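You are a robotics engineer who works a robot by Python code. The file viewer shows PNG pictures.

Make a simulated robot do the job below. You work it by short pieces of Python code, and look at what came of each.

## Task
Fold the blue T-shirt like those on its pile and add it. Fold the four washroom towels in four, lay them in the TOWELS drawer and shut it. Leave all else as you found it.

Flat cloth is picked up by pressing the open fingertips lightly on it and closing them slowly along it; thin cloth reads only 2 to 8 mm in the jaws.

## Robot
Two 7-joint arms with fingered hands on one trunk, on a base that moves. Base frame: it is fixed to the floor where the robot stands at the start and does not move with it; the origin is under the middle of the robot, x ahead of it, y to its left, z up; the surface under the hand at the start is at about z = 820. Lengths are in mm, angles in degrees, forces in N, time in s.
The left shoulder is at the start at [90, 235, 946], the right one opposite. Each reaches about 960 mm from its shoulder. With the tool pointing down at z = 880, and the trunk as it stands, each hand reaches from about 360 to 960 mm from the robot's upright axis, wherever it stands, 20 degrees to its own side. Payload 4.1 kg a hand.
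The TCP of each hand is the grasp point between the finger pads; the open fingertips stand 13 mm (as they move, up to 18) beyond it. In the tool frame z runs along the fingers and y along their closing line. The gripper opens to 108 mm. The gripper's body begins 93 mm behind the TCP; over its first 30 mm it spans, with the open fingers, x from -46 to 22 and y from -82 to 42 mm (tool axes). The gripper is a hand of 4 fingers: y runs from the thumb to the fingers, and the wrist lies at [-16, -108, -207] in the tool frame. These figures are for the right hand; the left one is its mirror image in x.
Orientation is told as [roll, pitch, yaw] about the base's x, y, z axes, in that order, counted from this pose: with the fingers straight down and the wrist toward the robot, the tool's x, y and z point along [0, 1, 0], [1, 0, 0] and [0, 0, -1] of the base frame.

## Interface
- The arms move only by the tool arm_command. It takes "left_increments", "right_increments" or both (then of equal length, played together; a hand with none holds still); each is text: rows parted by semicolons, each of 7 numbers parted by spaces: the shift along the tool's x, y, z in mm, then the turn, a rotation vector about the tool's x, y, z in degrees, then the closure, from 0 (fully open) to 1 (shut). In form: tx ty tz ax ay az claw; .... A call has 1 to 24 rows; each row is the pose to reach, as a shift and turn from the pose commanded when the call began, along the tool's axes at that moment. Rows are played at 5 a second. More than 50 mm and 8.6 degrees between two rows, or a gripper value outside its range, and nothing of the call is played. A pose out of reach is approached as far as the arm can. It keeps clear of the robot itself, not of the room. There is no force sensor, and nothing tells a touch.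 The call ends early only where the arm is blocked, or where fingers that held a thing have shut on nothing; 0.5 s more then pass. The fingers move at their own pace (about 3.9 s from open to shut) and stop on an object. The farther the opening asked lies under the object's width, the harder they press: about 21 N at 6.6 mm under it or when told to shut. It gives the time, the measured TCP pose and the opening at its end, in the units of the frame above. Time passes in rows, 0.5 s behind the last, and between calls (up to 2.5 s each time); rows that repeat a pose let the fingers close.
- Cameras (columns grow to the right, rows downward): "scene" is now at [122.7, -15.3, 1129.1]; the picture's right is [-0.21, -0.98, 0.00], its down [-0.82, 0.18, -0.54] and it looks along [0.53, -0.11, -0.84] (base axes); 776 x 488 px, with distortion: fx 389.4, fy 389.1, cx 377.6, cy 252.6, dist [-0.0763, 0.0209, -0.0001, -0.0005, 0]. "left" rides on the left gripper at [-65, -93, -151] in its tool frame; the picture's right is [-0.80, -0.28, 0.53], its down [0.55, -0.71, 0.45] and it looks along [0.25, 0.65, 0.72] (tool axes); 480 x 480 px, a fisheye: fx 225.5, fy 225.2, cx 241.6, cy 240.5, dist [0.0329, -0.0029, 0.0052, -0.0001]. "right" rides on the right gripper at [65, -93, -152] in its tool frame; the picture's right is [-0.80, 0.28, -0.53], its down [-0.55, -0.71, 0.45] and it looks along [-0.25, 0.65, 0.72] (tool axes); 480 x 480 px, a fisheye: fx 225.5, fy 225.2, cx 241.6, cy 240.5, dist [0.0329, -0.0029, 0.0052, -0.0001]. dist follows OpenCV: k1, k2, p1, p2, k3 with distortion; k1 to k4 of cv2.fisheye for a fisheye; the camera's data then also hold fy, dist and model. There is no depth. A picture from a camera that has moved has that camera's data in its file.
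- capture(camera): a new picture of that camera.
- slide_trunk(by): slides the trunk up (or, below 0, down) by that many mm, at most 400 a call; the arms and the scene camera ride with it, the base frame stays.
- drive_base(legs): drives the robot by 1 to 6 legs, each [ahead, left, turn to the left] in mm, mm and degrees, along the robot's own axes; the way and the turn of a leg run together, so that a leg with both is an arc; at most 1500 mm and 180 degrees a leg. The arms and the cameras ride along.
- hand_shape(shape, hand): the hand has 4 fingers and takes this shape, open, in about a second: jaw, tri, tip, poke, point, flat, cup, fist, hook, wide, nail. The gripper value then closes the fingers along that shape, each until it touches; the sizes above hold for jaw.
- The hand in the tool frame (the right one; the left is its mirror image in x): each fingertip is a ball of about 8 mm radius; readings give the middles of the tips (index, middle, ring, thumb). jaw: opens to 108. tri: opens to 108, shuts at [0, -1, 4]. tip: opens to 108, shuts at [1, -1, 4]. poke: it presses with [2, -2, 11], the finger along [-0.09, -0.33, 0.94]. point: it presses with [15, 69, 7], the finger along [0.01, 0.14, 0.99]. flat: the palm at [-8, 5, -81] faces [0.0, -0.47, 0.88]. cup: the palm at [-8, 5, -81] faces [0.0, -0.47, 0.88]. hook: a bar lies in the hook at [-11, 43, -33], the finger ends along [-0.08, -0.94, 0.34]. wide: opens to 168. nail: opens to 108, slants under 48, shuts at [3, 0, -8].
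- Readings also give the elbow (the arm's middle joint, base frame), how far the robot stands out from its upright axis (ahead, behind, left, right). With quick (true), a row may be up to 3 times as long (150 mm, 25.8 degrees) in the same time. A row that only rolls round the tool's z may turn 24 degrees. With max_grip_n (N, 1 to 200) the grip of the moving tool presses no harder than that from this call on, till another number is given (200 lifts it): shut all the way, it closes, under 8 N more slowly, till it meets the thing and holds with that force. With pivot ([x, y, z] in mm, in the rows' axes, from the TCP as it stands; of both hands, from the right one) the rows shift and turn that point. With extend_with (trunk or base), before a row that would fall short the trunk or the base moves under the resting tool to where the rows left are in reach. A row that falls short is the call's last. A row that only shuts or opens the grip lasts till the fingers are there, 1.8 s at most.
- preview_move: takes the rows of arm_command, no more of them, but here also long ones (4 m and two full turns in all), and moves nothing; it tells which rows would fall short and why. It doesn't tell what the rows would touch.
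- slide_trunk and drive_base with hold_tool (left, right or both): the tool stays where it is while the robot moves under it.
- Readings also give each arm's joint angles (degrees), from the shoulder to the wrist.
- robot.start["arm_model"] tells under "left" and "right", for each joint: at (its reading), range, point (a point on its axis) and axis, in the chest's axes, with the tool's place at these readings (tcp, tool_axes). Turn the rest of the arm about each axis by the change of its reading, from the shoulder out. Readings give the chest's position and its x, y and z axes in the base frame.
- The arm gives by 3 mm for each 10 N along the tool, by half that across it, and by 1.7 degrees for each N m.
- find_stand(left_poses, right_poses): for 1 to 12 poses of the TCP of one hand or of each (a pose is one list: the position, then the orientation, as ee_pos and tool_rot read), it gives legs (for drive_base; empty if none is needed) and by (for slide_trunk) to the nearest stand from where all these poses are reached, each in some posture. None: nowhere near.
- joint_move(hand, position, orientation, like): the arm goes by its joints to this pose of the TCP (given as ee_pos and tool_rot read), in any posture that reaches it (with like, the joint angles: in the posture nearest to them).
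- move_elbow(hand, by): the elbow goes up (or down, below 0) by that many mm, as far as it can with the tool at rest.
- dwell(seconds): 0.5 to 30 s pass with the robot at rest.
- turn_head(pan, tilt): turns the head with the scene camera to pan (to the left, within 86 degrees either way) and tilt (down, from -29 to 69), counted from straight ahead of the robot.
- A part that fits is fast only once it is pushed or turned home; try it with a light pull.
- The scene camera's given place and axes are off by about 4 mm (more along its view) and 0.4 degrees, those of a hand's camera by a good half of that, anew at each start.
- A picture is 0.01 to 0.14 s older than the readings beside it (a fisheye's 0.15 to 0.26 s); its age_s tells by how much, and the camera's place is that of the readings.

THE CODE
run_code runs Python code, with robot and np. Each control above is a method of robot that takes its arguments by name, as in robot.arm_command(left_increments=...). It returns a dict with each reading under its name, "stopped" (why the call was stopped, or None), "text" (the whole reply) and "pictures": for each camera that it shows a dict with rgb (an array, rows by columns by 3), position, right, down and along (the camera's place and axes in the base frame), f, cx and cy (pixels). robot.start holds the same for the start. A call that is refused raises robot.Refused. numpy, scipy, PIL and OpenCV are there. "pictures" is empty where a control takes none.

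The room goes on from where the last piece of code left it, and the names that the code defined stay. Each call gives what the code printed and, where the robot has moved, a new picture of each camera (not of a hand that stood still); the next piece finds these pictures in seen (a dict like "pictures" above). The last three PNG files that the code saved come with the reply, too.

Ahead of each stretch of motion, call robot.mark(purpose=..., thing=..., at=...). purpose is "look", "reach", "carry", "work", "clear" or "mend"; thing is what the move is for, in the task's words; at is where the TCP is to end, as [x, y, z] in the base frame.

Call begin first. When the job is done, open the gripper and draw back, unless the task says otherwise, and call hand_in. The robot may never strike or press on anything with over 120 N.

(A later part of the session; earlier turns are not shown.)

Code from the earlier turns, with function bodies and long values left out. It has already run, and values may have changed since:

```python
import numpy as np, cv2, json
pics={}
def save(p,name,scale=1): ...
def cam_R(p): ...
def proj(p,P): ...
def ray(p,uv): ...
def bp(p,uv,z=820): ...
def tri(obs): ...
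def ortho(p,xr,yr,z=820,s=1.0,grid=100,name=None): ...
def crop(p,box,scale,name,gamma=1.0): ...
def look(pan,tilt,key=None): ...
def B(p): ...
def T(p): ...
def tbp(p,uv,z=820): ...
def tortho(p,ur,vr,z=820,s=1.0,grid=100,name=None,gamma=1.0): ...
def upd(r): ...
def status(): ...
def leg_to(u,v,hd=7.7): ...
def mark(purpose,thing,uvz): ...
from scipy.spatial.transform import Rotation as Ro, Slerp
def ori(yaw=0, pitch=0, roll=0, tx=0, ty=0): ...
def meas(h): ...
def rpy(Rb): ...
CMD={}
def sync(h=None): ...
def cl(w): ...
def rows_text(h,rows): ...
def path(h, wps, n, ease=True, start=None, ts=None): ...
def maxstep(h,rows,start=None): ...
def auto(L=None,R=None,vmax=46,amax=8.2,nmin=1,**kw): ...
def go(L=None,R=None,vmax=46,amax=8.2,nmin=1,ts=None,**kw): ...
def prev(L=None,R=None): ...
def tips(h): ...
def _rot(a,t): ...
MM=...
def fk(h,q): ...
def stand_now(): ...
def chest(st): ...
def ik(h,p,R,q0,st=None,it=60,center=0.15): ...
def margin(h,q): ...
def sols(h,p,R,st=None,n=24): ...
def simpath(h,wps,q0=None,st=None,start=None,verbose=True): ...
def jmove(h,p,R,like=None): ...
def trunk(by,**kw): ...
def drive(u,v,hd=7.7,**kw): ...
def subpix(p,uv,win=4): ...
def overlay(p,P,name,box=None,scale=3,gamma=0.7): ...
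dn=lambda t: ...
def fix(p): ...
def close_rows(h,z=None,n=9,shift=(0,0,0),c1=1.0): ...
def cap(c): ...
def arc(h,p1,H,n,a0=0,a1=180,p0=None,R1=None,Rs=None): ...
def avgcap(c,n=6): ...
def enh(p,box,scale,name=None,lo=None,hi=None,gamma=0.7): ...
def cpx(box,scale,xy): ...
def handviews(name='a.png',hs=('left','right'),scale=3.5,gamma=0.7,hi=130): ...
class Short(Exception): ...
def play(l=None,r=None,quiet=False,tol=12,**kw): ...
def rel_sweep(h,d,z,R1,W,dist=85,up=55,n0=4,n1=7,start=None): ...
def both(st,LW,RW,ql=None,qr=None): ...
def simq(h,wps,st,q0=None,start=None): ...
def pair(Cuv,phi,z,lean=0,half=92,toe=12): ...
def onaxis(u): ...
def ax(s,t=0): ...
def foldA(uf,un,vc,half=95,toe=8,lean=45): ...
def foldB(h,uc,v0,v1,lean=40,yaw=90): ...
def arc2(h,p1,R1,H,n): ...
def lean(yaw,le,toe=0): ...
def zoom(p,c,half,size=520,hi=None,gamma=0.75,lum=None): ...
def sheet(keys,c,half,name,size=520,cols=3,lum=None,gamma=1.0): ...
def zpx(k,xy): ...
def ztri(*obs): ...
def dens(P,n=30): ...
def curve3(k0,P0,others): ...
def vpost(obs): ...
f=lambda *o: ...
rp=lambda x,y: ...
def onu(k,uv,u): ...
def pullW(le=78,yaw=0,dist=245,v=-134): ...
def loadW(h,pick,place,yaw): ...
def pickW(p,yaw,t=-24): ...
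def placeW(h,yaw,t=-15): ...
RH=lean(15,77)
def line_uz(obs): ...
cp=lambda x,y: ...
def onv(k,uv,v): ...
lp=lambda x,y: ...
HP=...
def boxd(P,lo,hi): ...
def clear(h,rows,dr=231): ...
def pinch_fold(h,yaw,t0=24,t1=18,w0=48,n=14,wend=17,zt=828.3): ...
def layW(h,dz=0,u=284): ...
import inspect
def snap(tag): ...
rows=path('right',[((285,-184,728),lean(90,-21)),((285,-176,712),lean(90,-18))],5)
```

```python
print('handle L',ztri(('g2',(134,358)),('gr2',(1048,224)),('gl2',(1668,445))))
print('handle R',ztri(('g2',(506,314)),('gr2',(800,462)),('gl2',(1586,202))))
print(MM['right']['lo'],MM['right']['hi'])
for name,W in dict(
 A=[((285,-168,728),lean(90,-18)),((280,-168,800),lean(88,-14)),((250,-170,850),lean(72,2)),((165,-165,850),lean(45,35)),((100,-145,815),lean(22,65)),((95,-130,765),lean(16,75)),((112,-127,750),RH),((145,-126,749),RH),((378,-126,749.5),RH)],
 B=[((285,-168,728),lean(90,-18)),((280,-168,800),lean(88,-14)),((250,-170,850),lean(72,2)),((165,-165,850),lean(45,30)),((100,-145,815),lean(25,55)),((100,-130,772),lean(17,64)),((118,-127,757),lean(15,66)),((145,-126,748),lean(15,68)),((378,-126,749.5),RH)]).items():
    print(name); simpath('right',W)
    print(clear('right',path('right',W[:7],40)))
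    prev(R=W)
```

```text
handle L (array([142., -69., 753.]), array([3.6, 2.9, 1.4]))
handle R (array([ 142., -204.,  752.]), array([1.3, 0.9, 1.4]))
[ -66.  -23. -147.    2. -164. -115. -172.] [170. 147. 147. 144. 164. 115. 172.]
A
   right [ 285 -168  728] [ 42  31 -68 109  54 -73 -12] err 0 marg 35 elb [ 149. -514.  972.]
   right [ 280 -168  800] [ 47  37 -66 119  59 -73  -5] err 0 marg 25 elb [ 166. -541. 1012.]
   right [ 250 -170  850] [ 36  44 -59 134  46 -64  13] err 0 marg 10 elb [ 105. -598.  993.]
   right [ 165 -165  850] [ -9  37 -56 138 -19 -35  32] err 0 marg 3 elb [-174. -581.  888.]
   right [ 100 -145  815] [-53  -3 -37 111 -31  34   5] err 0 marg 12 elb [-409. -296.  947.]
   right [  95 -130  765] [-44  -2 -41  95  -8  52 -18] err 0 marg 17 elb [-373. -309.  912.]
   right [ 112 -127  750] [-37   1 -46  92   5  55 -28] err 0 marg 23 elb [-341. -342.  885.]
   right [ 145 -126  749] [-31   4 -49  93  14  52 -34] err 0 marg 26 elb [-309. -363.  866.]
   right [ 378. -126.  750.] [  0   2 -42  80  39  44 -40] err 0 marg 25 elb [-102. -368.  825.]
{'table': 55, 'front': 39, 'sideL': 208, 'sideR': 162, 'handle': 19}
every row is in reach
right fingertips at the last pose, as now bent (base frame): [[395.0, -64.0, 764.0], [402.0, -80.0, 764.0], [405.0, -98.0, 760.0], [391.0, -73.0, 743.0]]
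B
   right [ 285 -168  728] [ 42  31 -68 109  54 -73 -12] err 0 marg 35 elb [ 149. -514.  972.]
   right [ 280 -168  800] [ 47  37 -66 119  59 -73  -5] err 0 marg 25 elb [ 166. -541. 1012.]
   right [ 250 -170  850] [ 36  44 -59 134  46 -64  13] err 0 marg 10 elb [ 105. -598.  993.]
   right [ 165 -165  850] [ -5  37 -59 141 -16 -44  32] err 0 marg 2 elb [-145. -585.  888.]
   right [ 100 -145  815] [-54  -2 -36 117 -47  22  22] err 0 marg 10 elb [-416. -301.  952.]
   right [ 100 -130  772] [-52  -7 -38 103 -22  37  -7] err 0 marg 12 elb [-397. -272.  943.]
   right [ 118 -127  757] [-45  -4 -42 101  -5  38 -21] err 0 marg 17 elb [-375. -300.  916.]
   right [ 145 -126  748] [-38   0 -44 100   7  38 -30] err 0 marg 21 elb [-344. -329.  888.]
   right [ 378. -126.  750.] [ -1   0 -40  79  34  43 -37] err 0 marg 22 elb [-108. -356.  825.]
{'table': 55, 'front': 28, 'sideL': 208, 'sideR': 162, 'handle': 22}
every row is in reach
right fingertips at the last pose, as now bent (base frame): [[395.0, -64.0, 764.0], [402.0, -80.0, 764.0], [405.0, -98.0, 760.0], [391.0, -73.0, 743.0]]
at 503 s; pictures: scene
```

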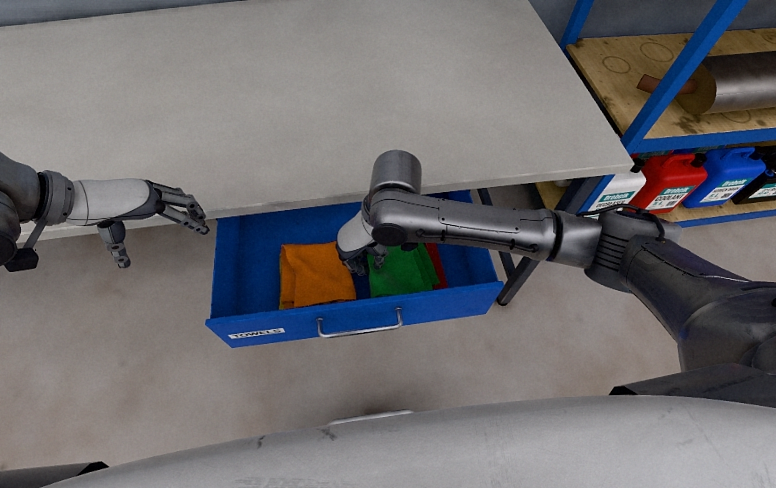

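```python
mark('clear','green towel',(268,-158,832))
R0=lean(90,-18)
rel=[((285,-176,712),R0,0.9),((285,-175,712),R0,0.8),((285,-174,713),R0,cl(34)),((285,-173,715),R0,cl(38)),((285,-171,718),R0,cl(40)),((285,-169,722),R0,cl(42)),((285,-167,728),R0,cl(44))]
rel=[(np.array(p,float),R,c) for p,R,c in rel]
up=path('right',[((284,-163,775),lean(90,-17),cl(44)),((268,-158,832),lean(80,-6),cl(44))],7,start=list(rel[-1]))
rows=rel+up
print(maxstep('right',rows),clear('right',rows))
play(None,rows)
pics['g3']=avgcap('scene',8); pics['gr3']=avgcap('right',8); pics['gl3']=avgcap('left',8)
sheet(['g3','gr3','gl3'],(290,-200,700),150,'sh.png',size=640,cols=3,gamma=0.6)
```

```text
(np.float64(38.00495016245909), np.float64(19.649555356150266)) {'table': 51, 'front': 25, 'sideL': 188, 'sideR': 156, 'handle': 43}
Traceback (most recent call last):
  File "code187", line 8, in <module>
    play(None,rows)
    ~~~~^^^^^^^^^^^
  File "code46", line 7, in play
    m=maxstep(h,x); assert m[0]<49.9 and m[1]<8.55,(h,m)
                           ^^^^^^^^^^^^^^^^^^^^^^^
AssertionError: ('right', (np.float64(38.00495016245909), np.float64(19.649555356150266)))
at 503 s; pictures: none, as the robot has not moved
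```

```python
R0=np.array([[0,1,0],[1,0,0],[0,0,-1]],float)
for h,Rr in(('right',lean(90,-18)),('left',lean(-62,0))):
    print(h,np.degrees(Ro.from_matrix(Rr.T@CMD[h][1]).magnitude()),np.degrees(Ro.from_matrix(Rr.T@meas(h)[1]).magnitude()))
print(np.degrees(Ro.from_matrix(RH.T@lean(15,77)).magnitude()))
```

```text
right 3.1027209683512254e-15 0.30845705549470714
left 1.7809685371091428e-16 0.22360677504513013
0.0
at 503 s; pictures: none, as the robot has not moved
```

```python
mark('clear','green towel',(268,-158,832))
Rg=lean(90,-18)
rel=[((285,-176,712),Rg,0.9),((285,-175,712),Rg,0.8),((285,-174,713),Rg,cl(34)),((285,-173,715),Rg,cl(38)),((285,-171,718),Rg,cl(40)),((285,-169,722),Rg,cl(42)),((285,-167,728),Rg,cl(44))]
rel=[(np.array(p_,float),R_,c_) for p_,R_,c_ in rel]
up=path('right',[((284,-163,775),lean(90,-17),cl(44)),((268,-158,832),lean(80,-6),cl(44))],7,start=list(rel[-1]))
rows=rel+up
print(maxstep('right',rows),clear('right',rows))
assert maxstep('right',rows)[1]<6
play(None,rows)
pics['g3']=avgcap('scene',8); pics['gr3']=avgcap('right',8); pics['gl3']=avgcap('left',8)
sheet(['g3','gr3','gl3'],(290,-200,700),150,'sh.png',size=640,cols=3,gamma=0.6)
```

```text
(np.float64(21.555662498208488), np.float64(4.25746157732055)) {'table': 55, 'front': 79, 'sideL': 206, 'sideR': 156, 'handle': 91}
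right at [ 268.  -157.3  832.4] err [0.  0.7 0.4] ang 0.2 w 41.2 q [ 36  35 -53 126  53 -78   0] elb [ 118. -543.  962.]
at 507 s; pictures: scene, right, sh.png
```

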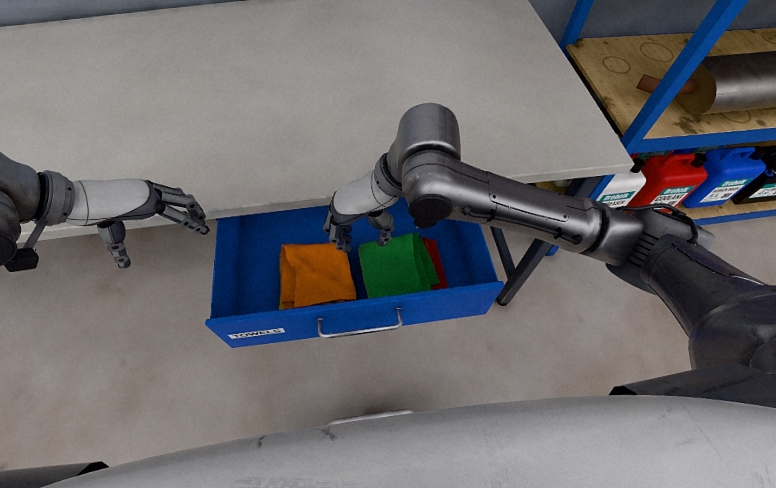

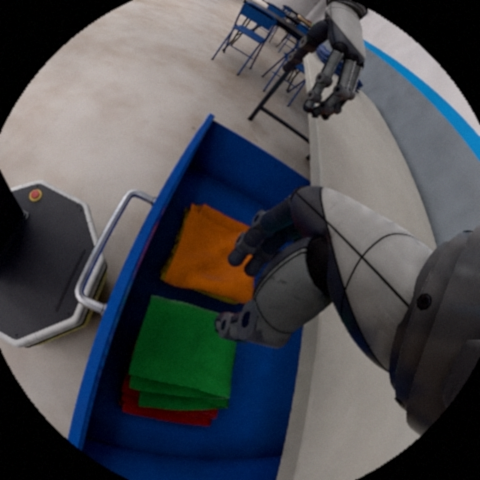

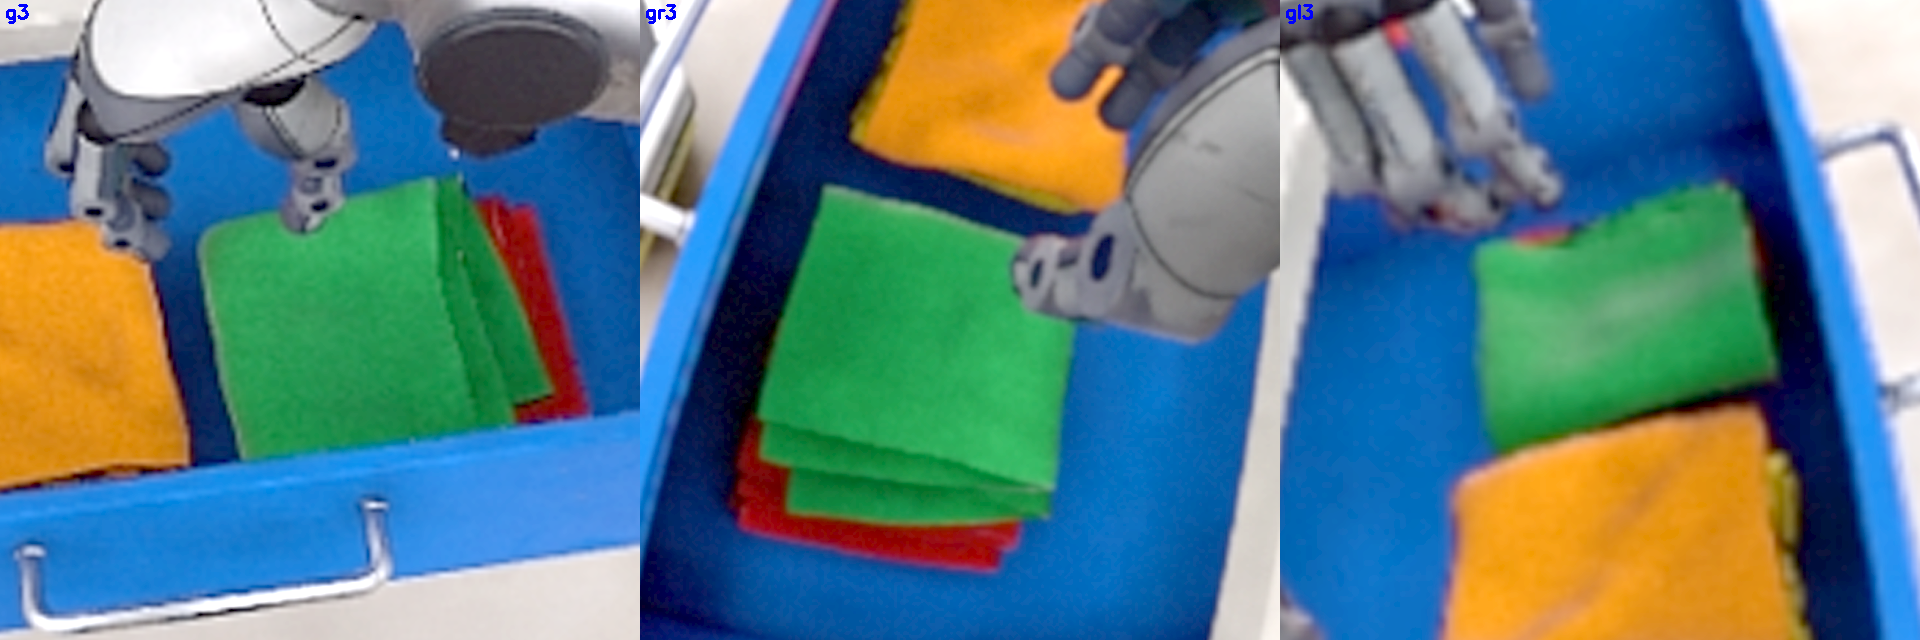

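```python
print('bottom near corner',ztri(('g3',(552,394)),('gr3',(787,511))))
print('top far corner',ztri(('g3',(433,180)),('gr3',(1052,488))))
print('low far corner',ztri(('g3',(462,178)),('gr3',(1050,517))))
print('fold near',ztri(('gr3',(826,186)),('gl3',(1775,373))))
print('red far',ztri(('g3',(533,205)),('gr3',(997,568))))
for zz in (690,700,710):
    print(zz,[tbp(pics['gr3'],zpx('gr3',xy),zz)[0][:2] for xy in [(826,186),(757,419),(760,459),(787,511),(741,528)]],tbp(pics['g3'],zpx('g3',(200,236)),zz))
a=tortho(pics['gr3'],(170,420),(-400,130),z=700,s=2.2,grid=50,name='o1.png',gamma=0.6)
a=tortho(pics['g3'],(170,420),(-400,130),z=700,s=2.2,grid=50,name='o2.png',gamma=0.6)
```

```text
bottom near corner (array([ 238., -301.,  700.]), array([0.8, 0.8]))
top far corner (array([ 312., -255.,  774.]), array([2.1, 2.1]))
low far corner (array([ 318., -268.,  766.]), array([1.1, 1.1]))
fold near (array([ 217., -158.,  681.]), array([0.7, 0.7]))
red far (array([ 324., -305.,  724.]), array([1.2, 1.2]))
690 [array([ 216., -160.]), array([ 217., -268.]), array([ 223., -285.]), array([ 239., -304.]), array([ 222., -317.])] [[ 349. -149.  690.]]
700 [array([ 215., -162.]), array([ 216., -267.]), array([ 222., -283.]), array([ 238., -302.]), array([ 221., -314.])] [[ 343. -149.  700.]]
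710 [array([ 214., -164.]), array([ 216., -265.]), array([ 221., -281.]), array([ 236., -299.]), array([ 220., -311.])] [[ 337. -149.  710.]]
at 507 s; pictures: o1.png, o2.png
```

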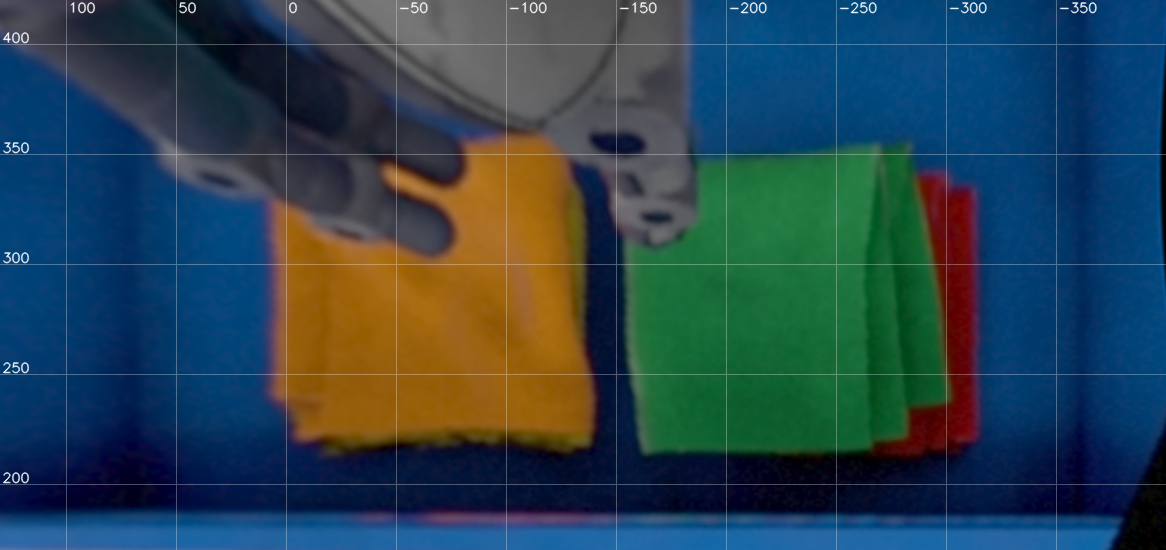

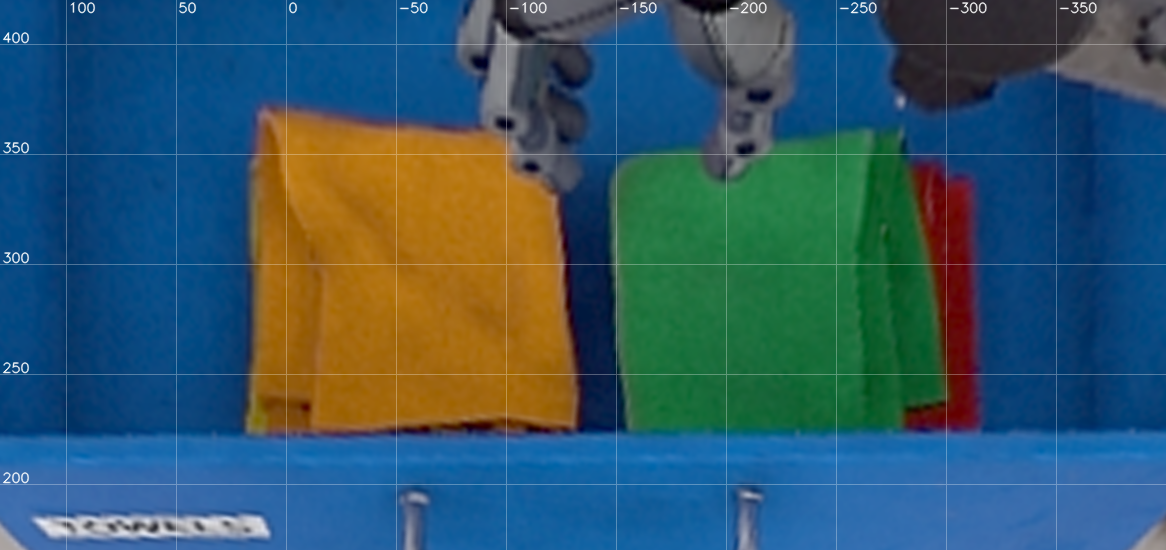

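```python
pics['gl3']=avgcap('left',16)
sheet(['g3','gr3','gl3'],(320,-250,700),90,'sh.png',size=640,cols=3,gamma=0.6)
enh(pics['gl3'],(240,120,370,280),7,'e.png',hi=140)
```

```text
at 507 s; pictures: sh.png, e.png
```

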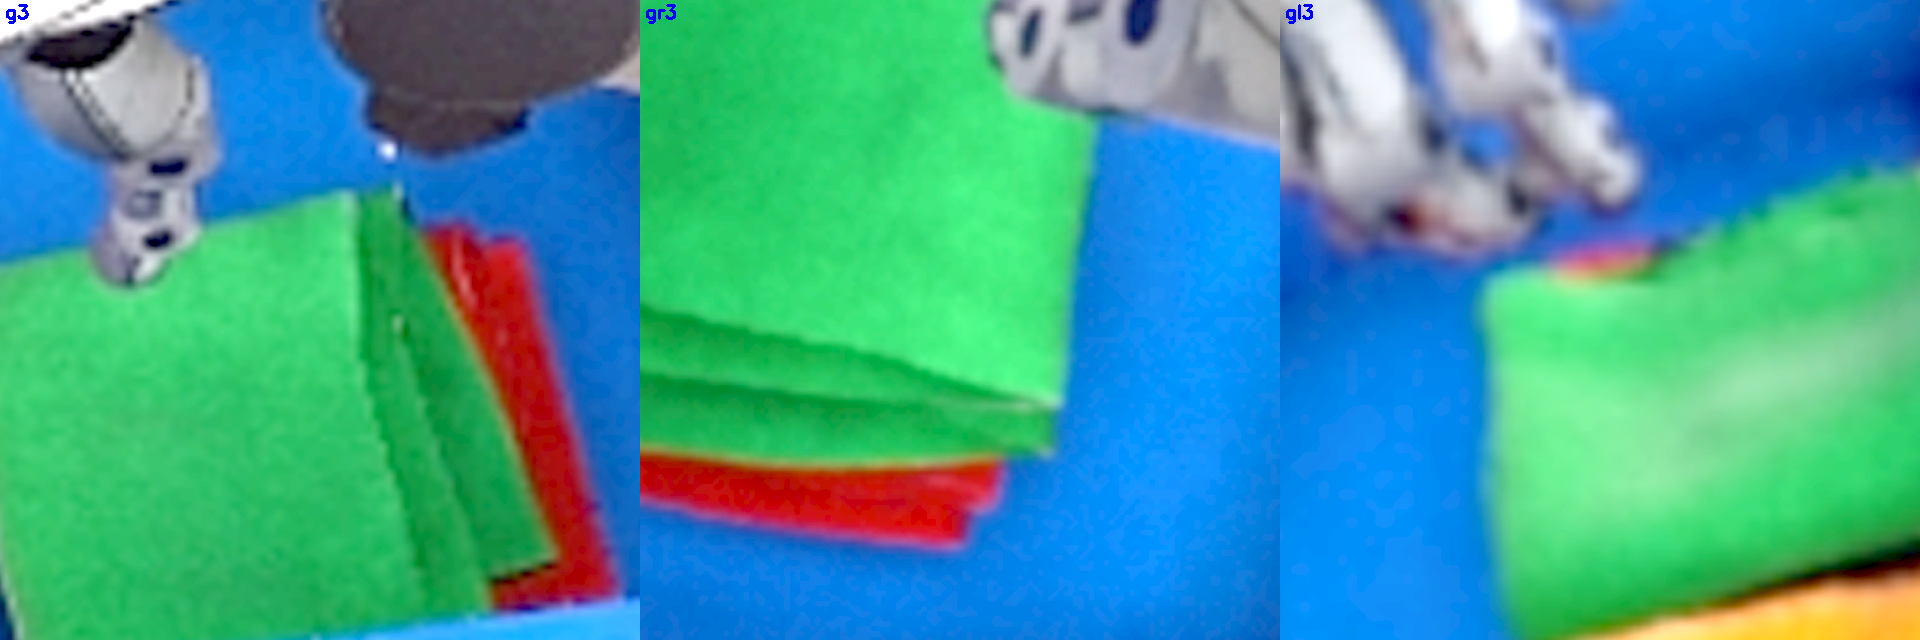

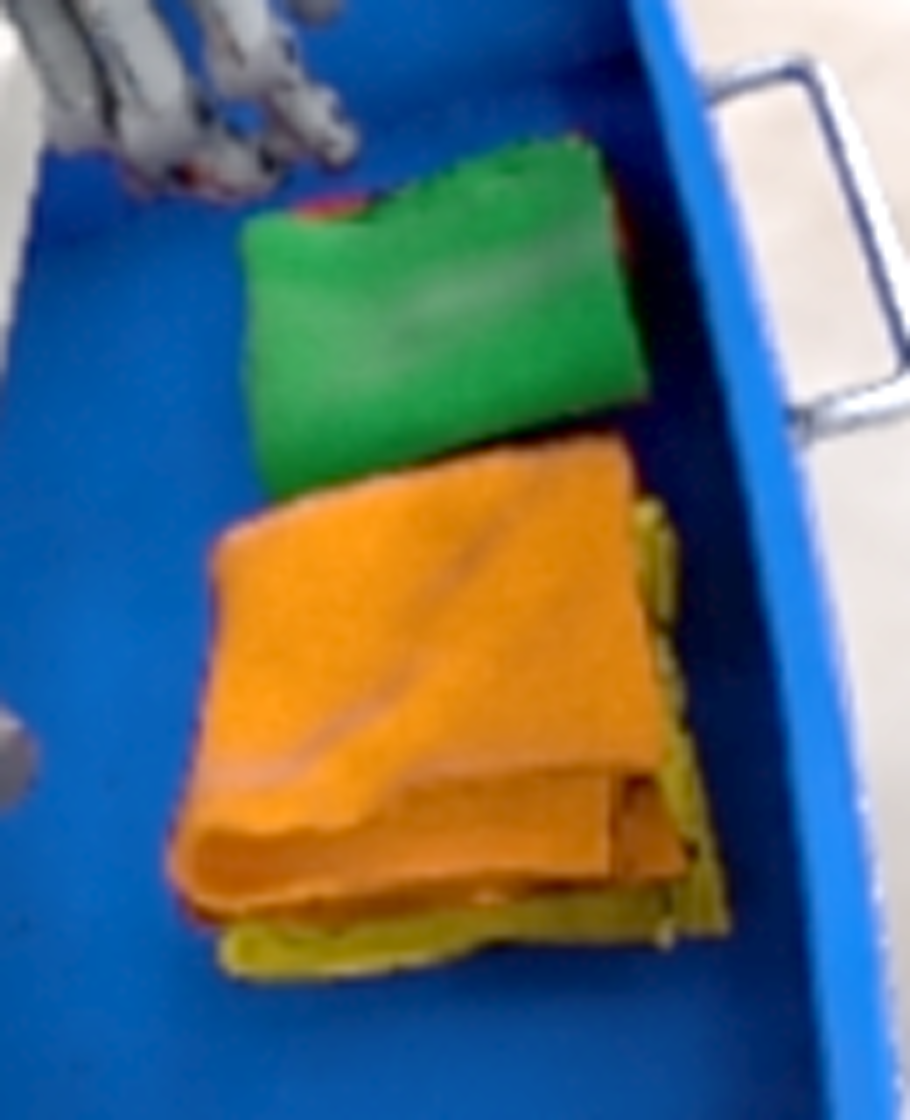

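```python
print('top far corner',ztri(('g3',(350,193)),('gr3',(1058,400)),('gl3',(1484,286))))
print('top far corner',ztri(('gr3',(1058,400)),('gl3',(1484,286))))
print('top far corner',ztri(('g3',(350,193)),('gl3',(1484,286))))
print('red far',ztri(('g3',(523,243)),('gr3',(962,543)),('gl3',(1630,245))))
```

```text
top far corner (array([ 349., -264.,  713.]), array([3. , 3.1, 0.2]))
top far corner (array([ 349., -266.,  711.]), array([1.4, 1.4]))
top far corner (array([ 350., -263.,  715.]), array([1.3, 1.3]))
red far (array([ 335., -314.,  684.]), array([10. ,  6.8, 16.7]))
at 507 s; pictures: none, as the robot has not moved
```

```python
print(np.round(HP).astype(int).tolist()[:60],len(HP))
WA=[((215,-140,838),lean(62,12),cl(42)),((140,-125,828),lean(40,40),cl(38)),((100,-122,792),lean(24,62),cl(34)),((108,-126,755),lean(17,73),cl(30)),((146,-126,749),RH,cl(28))]
simpath('right',WA)
l_,r_=auto(None,WA,vmax=40,amax=8.0)
print(len(r_),maxstep('right',r_))
for w in r_: print(np.round(w[0]),clear('right',[w]))
prev(R=r_[:24]);
```

```text
[[0, -30, 10], [0, 30, 12], [-28, 30, 10], [-7, -62, -35], [-7, -80, -75], [-20, -85, -120], [65, -112, -150], [85, -93, -150], [-16, -160, -207], [-16, -130, -165], [-70, -108, -207], [40, -108, -207], [9, 65, -35], [-28, 65, -35], [-45, 55, -75], [20, 55, -75]] 16
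   right [ 215 -140  838] [ 18  35 -55 137  24 -65  16] err 0 marg 7 elb [  12. -564.  904.]
   right [ 140 -125  828] [-23  23 -55 131 -30 -24  26] err 0 marg 5 elb [-266. -493.  868.]
   right [ 100 -122  792] [-51  -3 -39 108 -29  31   3] err 0 marg 15 elb [-401. -298.  939.]
   right [ 108 -126  755] [-43  -3 -40  94  -8  49 -17] err 0 marg 18 elb [-364. -310.  905.]
   right [ 146 -126  749] [-34   0 -44  91   5  52 -27] err 0 marg 22 elb [-319. -335.  873.]
16 (np.float64(24.82631187406191), np.float64(7.478211622309622))
[ 262. -156.  833.] {'table': 90, 'front': 81, 'sideL': 220, 'sideR': 192, 'handle': 106}
[ 249. -151.  835.] {'table': 100, 'front': 69, 'sideL': 221, 'sideR': 193, 'handle': 95}
[ 234. -145.  837.] {'table': 114, 'front': 56, 'sideL': 224, 'sideR': 195, 'handle': 83}
[ 218. -141.  838.] {'table': 128, 'front': 44, 'sideL': 227, 'sideR': 195, 'handle': 72}
[ 202. -137.  838.] {'table': 144, 'front': 37, 'sideL': 231, 'sideR': 193, 'handle': 63}
[ 185. -133.  836.] {'table': 160, 'front': 33, 'sideL': 230, 'sideR': 195, 'handle': 58}
[ 169. -129.  834.] {'table': 176, 'front': 34, 'sideL': 228, 'sideR': 201, 'handle': 53}
[ 153. -127.  831.] {'table': 192, 'front': 41, 'sideL': 228, 'sideR': 208, 'handle': 48}
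[ 139. -125.  828.] {'table': 206, 'front': 51, 'sideL': 229, 'sideR': 218, 'handle': 43}
[ 125. -124.  822.] {'table': 222, 'front': 55, 'sideL': 230, 'sideR': 232, 'handle': 40}
[ 111. -123.  812.] {'table': 237, 'front': 54, 'sideL': 232, 'sideR': 248, 'handle': 39}
[ 102. -122.  800.] {'table': 249, 'front': 54, 'sideL': 234, 'sideR': 246, 'handle': 39}
[ 100. -123.  784.] {'table': 254, 'front': 49, 'sideL': 236, 'sideR': 240, 'handle': 36}
[ 105. -126.  760.] {'table': 253, 'front': 42, 'sideL': 239, 'sideR': 231, 'handle': 27}
[ 124. -126.  751.] {'table': 237, 'front': 26, 'sideL': 238, 'sideR': 223, 'handle': 19}
[ 146. -126.  749.] {'table': 216, 'front': 5, 'sideL': 236, 'sideR': 215, 'handle': 18}
every row is in reach
right fingertips at the last pose, as now bent (base frame): [[167.0, -93.0, 776.0], [176.0, -110.0, 777.0], [178.0, -128.0, 778.0], [159.0, -108.0, 719.0]]
at 507 s; pictures: scene
```

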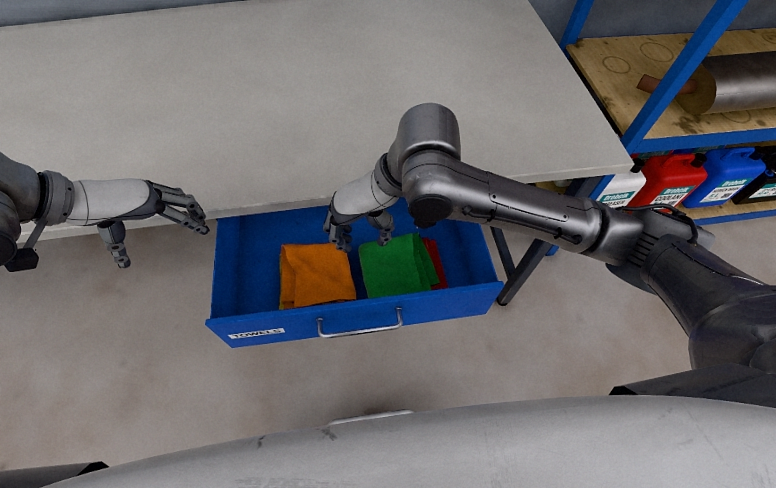

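```python
mark('reach','TOWELS drawer handle',(146,-126,749))
rows=path('right',WA,19,ts=np.array([0.22,0.47,0.68,0.84,1.0]))
print(maxstep('right',rows))
play(None,rows)
pics['h1']=avgcap('scene',6); pics['hr1']=avgcap('right',6); pics['hl1']=avgcap('left',6)
sheet(['h1','hr1','hl1'],(150,-130,752),110,'sh.png',size=640,cols=3,gamma=0.7)
print(tips('right'))
```

```text
(np.float64(19.232416852702176), np.float64(8.154621351721667))
right at [ 146.1 -124.5  749. ] err [0.1 1.5 0. ] ang 0.2 w 27.2 q [-26  10 -55  96  27  54 -44] elb [-287. -402.  857.]
[[ 152.2 -113.4  769.4]
 [ 157.  -131.9  769.1]
 [ 157.9 -148.9  770.4]
 [ 144.6 -126.1  727.6]]
at 512 s; pictures: scene, right, sh.png
```

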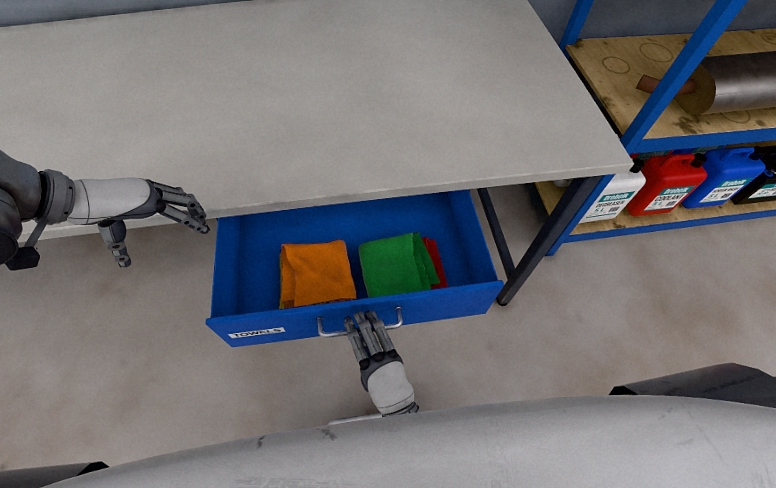

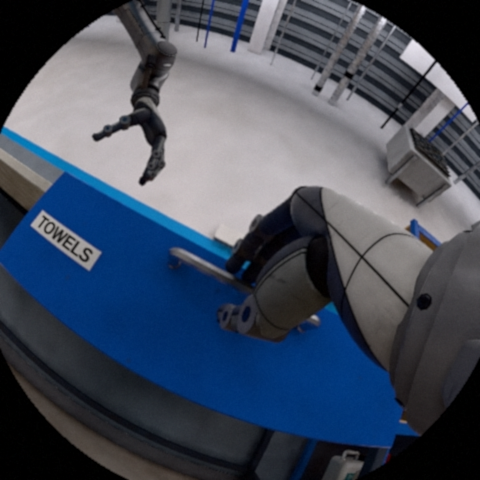

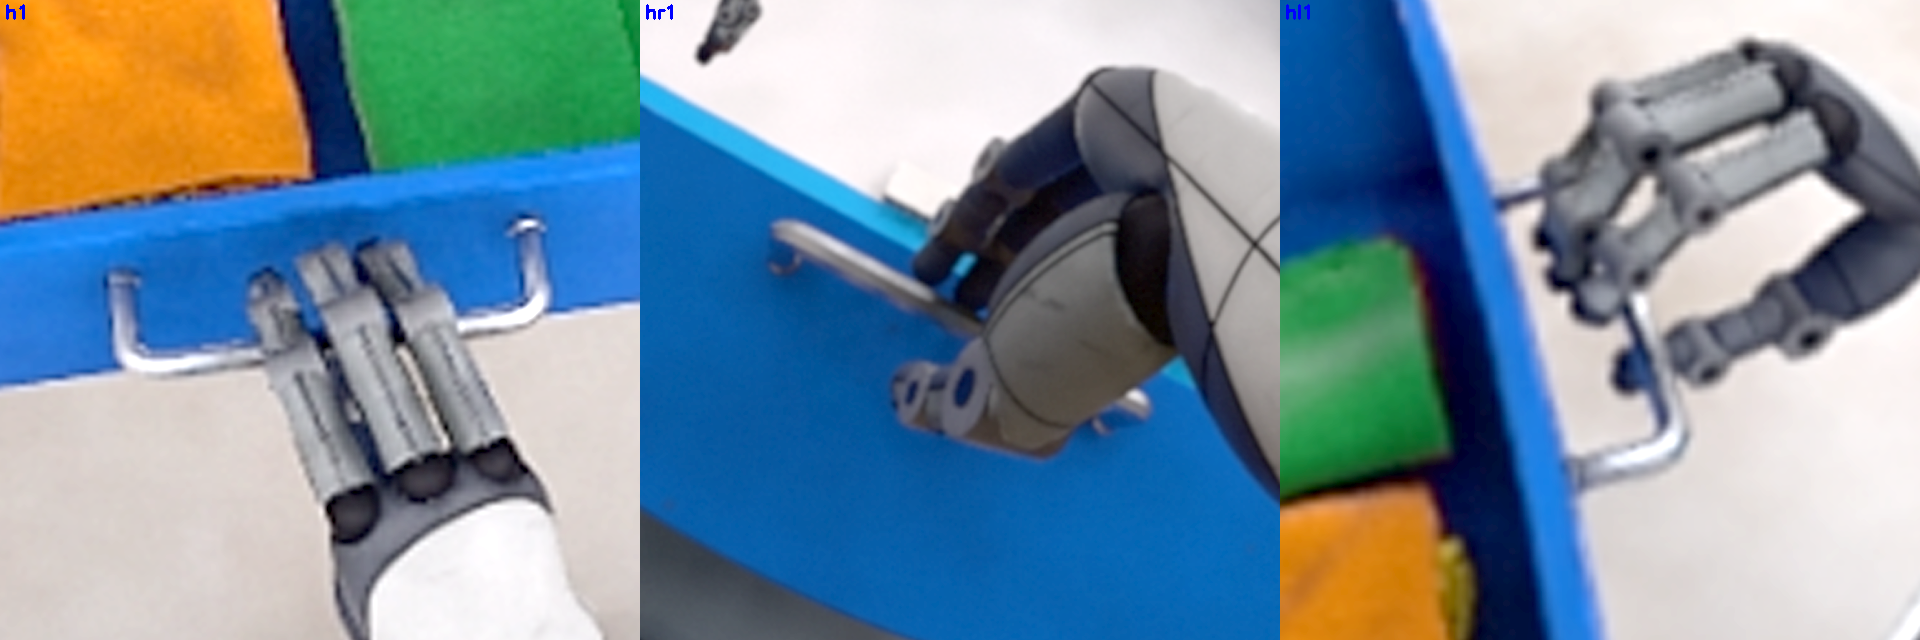

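```python
mark('work','TOWELS drawer: push it shut',(379,-126,749.5))
p0=np.array([146,-126,749.]); 
rows=[(p0+[0,0,0.3],RH,1.0)]
push=path('right',[((379,-126,749.5),RH,1.0)],16,start=list(rows[-1]))
# slow the last few millimetres
us=np.array([152,163,180,200,222,244,266,288,310,330,347,360,369,375,379.])
rows+= [(np.array([u_,-126,749.5]),RH,1.0) for u_ in us]
print(maxstep('right',rows))
play(None,rows)
pics['h2']=avgcap('scene',6); pics['hr2']=avgcap('right',6); pics['hl2']=avgcap('left',6)
sheet(['h2','hr2','hl2'],(385,-130,752),130,'sh.png',size=640,cols=3,gamma=0.7)
print(tips('right'))
```

```text
(np.float64(22.0), np.float64(4.7804966476662435e-15))
right at [ 373.6 -124.6  748.5] err [-5.4  1.4 -1. ] ang 0.5 w 0.0 q [  0   2 -42  80  37  45 -39] elb [-109. -364.  824.]
[[ 374.9 -114.5  752.6]
 [ 377.7 -135.4  748.4]
 [ 377.3 -152.2  745.8]
 [ 374.  -122.2  745.3]]
at 517 s; pictures: scene, right, sh.png
```

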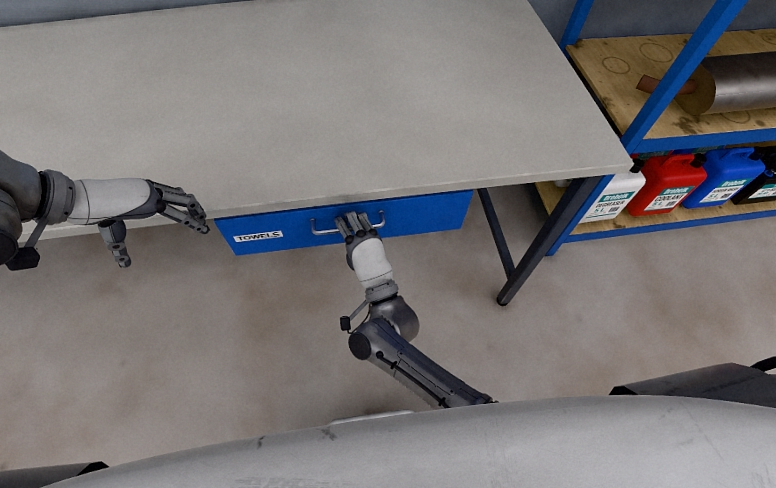

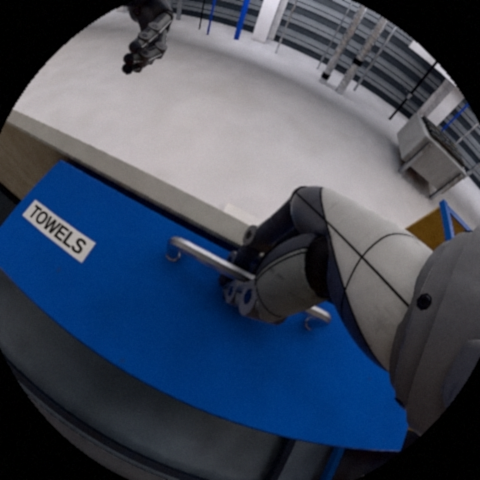

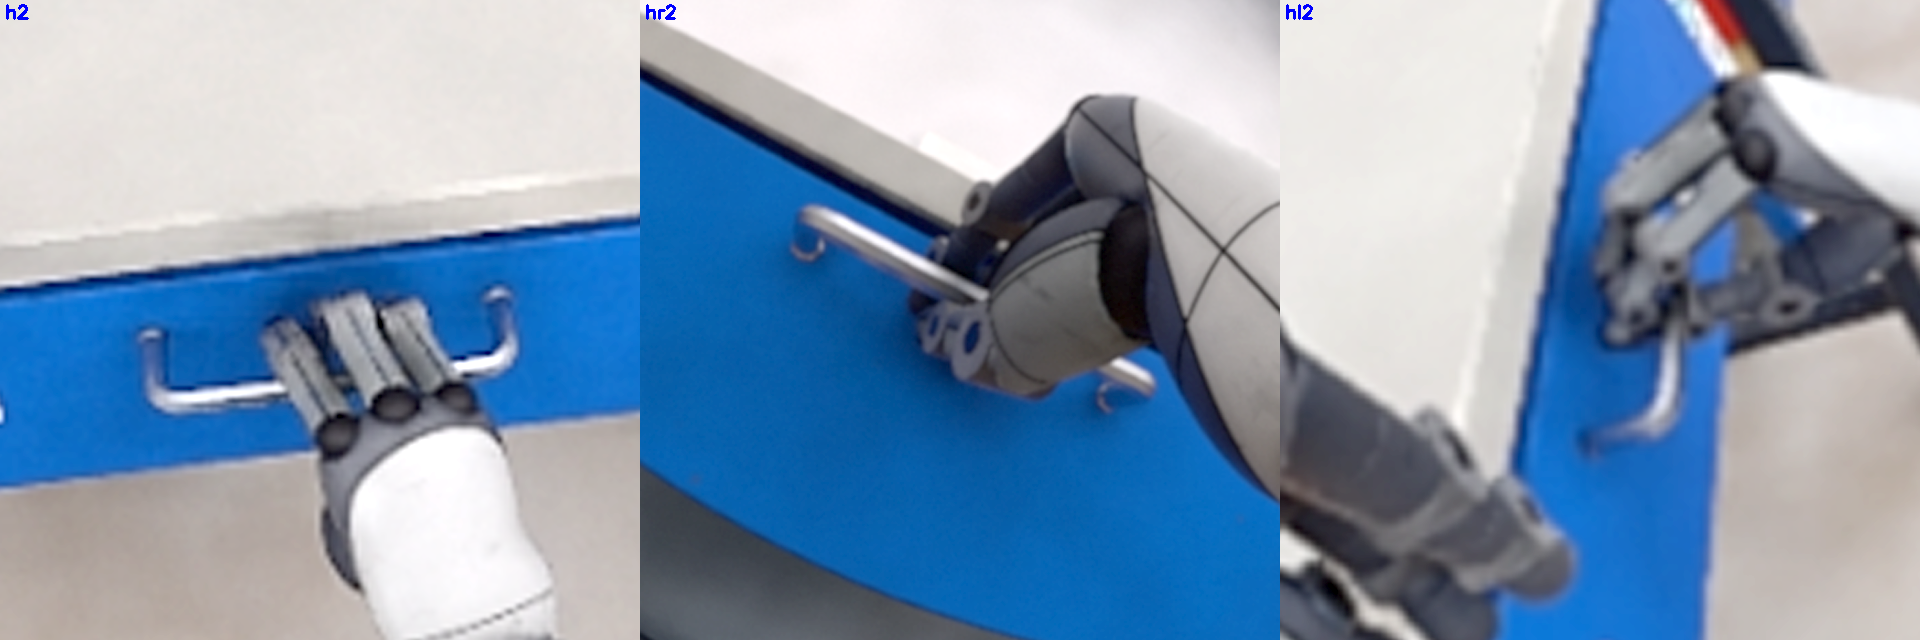

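```python
print('handle L',ztri(('h2',(162,397)),('hr2',(812,213)),('hl2',(1660,420))))
print('handle R',ztri(('h2',(506,358)),('hr2',(1146,383))))
print('foot L',ztri(('h2',(152,334)),('hr2',(807,245)),('hl2',(1592,442))))
print('foot R',ztri(('h2',(498,294)),('hr2',(1112,398))))
a=tortho(pics['z0'],(300,480),(-420,150),z=752,s=2.5,grid=50,name='o1.png',gamma=0.6)
a=tortho(pics['h2'],(300,480),(-420,150),z=752,s=2.5,grid=50,name='o2.png',gamma=0.6)
```

```text
handle L (array([353., -66., 753.]), array([2.3, 2.4, 2.9]))
handle R (array([ 356., -202.,  752.]), array([0.1, 0.1]))
foot L (array([383., -64., 752.]), array([3.5, 3.2, 4.3]))
foot R (array([ 388., -204.,  751.]), array([1.7, 1.7]))
at 517 s; pictures: o1.png, o2.png
```

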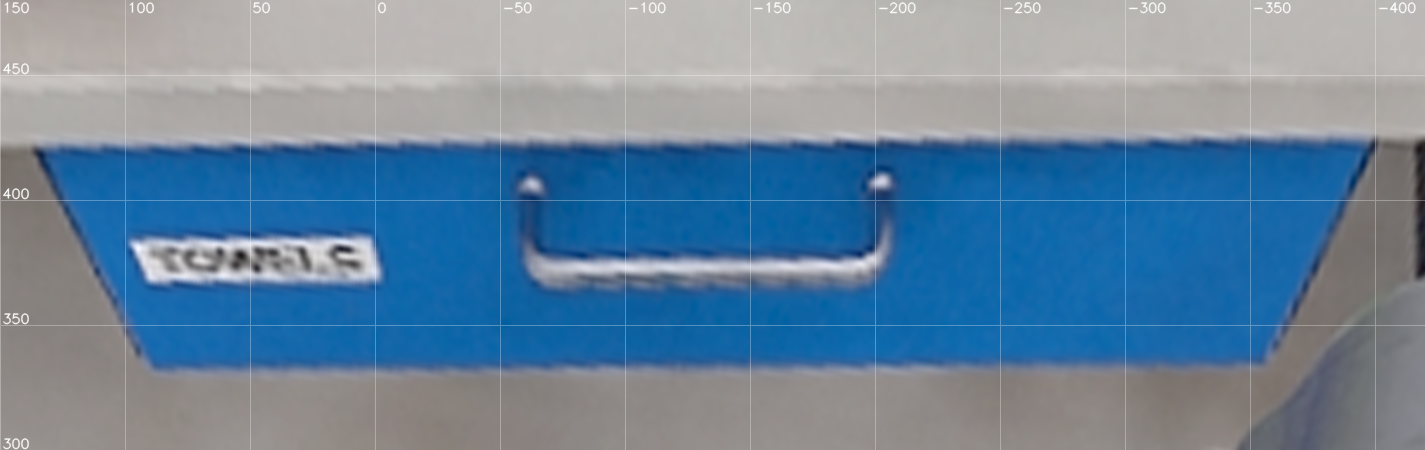

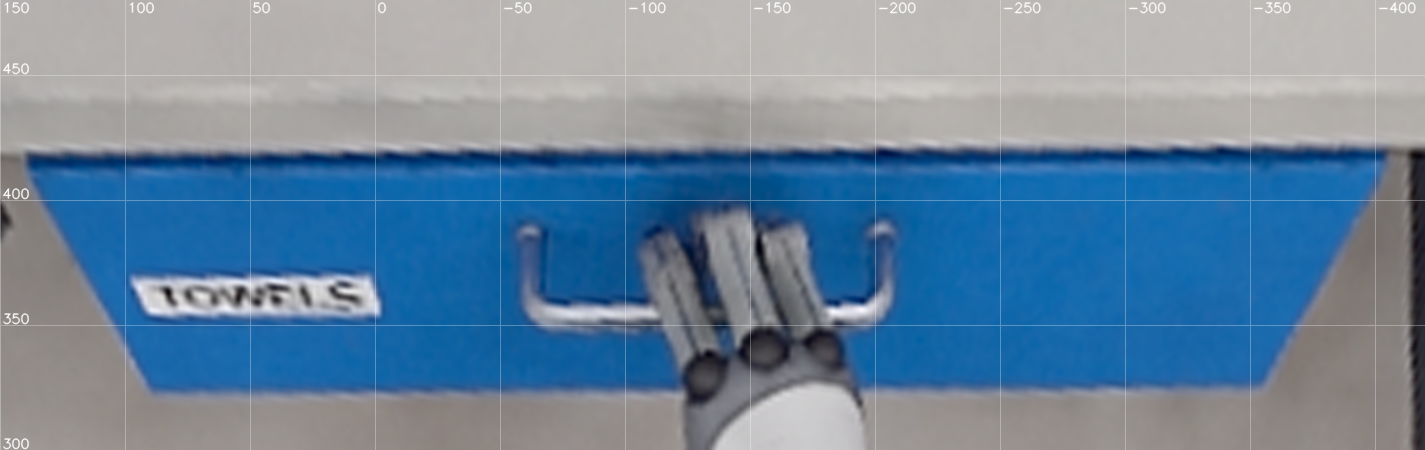

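```python
sheet(['h2','hr2','hl2'],(365,-135,780),60,'sh.png',size=640,cols=3,gamma=0.7)
# overlay: bench lower front edge, now and moved 20 mm toward the hand
import cv2
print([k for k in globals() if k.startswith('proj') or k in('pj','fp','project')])
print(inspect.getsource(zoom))
```

```text
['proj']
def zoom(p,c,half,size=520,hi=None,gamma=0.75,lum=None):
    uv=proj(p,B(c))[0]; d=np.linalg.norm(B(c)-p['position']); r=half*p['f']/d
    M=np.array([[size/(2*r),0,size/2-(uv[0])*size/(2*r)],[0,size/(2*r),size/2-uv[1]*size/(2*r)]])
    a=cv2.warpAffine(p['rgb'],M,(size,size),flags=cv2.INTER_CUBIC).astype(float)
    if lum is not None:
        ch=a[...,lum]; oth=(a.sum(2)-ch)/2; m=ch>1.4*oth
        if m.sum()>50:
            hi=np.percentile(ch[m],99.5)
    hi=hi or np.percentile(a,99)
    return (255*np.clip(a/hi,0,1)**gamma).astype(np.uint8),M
at 517 s; pictures: sh.png
```

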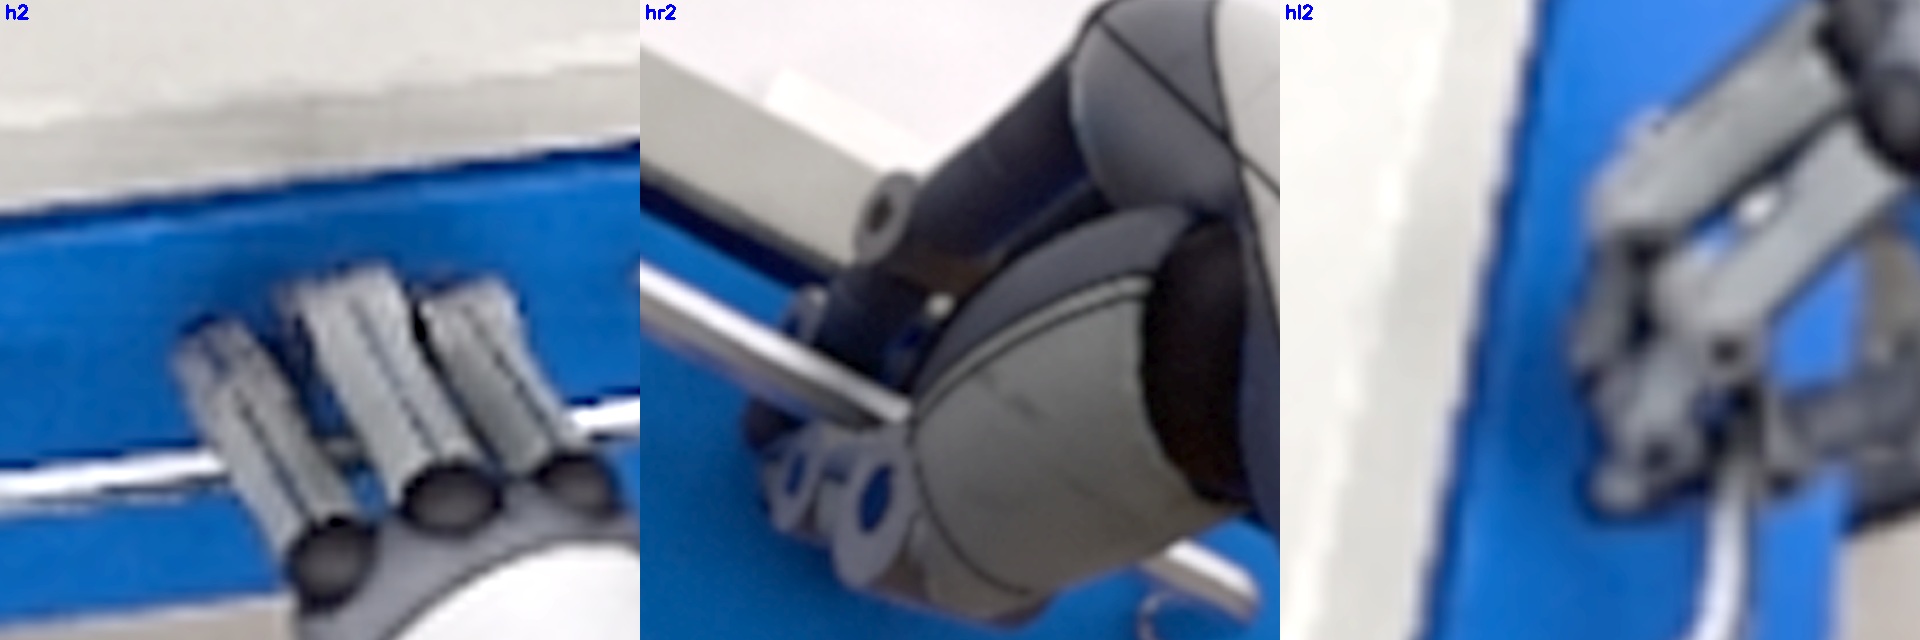

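```python
print('index PIP axle',ztri(('hr2',(880,213)),('hl2',(1727,351))))
print('middle PIP back',ztri(('h2',(350,272)),('hl2',(1592,205))))
for zz in (780,790,800): print(zz,tbp(pics['h2'],zpx('h2',(350,266)),zz),tbp(pics['hl2'],zpx('hl2',(1585,205)),zz),'edge',tbp(pics['h2'],zpx('h2',(350,175)),zz),tbp(pics['hl2'],zpx('hl2',(1495,205)),zz))
```

```text
index PIP axle (array([ 338., -113.,  778.]), array([2.6, 2.6]))
middle PIP back (array([ 357., -142.,  802.]), array([1.9, 1.9]))
780 [[ 377. -142.  780.]] [[ 373. -171.  780.]] edge [[ 398. -144.  780.]] [[ 395. -182.  780.]]
790 [[ 369. -142.  790.]] [[ 365. -157.  790.]] edge [[ 390. -144.  790.]] [[ 387. -167.  790.]]
800 [[ 362. -142.  800.]] [[ 357. -143.  800.]] edge [[ 382. -144.  800.]] [[ 378. -153.  800.]]
at 517 s; pictures: none, as the robot has not moved
```

```python
mark('work','TOWELS drawer: push it shut',(401,-126,750.5))
rows=[(np.array([385,-126,750.]),lean(15,80.5),1.0),(np.array([392,-126,750.5]),lean(15,84),1.0),(np.array([397,-126,750.5]),lean(15,85),1.0),(np.array([401,-126,750.5]),lean(15,85),1.0)]
simpath('right',[rows[-1]])
play(None,rows,tol=14)
pics['h3']=avgcap('scene',6); pics['hr3']=avgcap('right',6); pics['hl3']=avgcap('left',6)
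sheet(['h3','hr3','hl3'],(385,-130,752),130,'sh.png',size=640,cols=3,gamma=0.7)
a=tortho(pics['h3'],(300,480),(-420,150),z=752,s=2.5,grid=50,name='o2.png',gamma=0.6)
print(tips('right'))
```

```text
right [ 401. -126.  750.] [  9   3 -48  66  40  60 -35] err 0 marg 26 elb [ -45. -367.  833.]
right at [ 392.3 -124.8  750.3] err [-8.7  1.2 -0.2] ang 0.6 w 0.0 q [  7   1 -45  67  36  59 -34] elb [ -62. -357.  830.]
[[ 393.  -114.1  754.3]
 [ 395.5 -135.7  748.7]
 [ 394.7 -152.   746.6]
 [ 392.6 -123.3  748.3]]
at 518 s; pictures: scene, right, sh.png, o2.png
```

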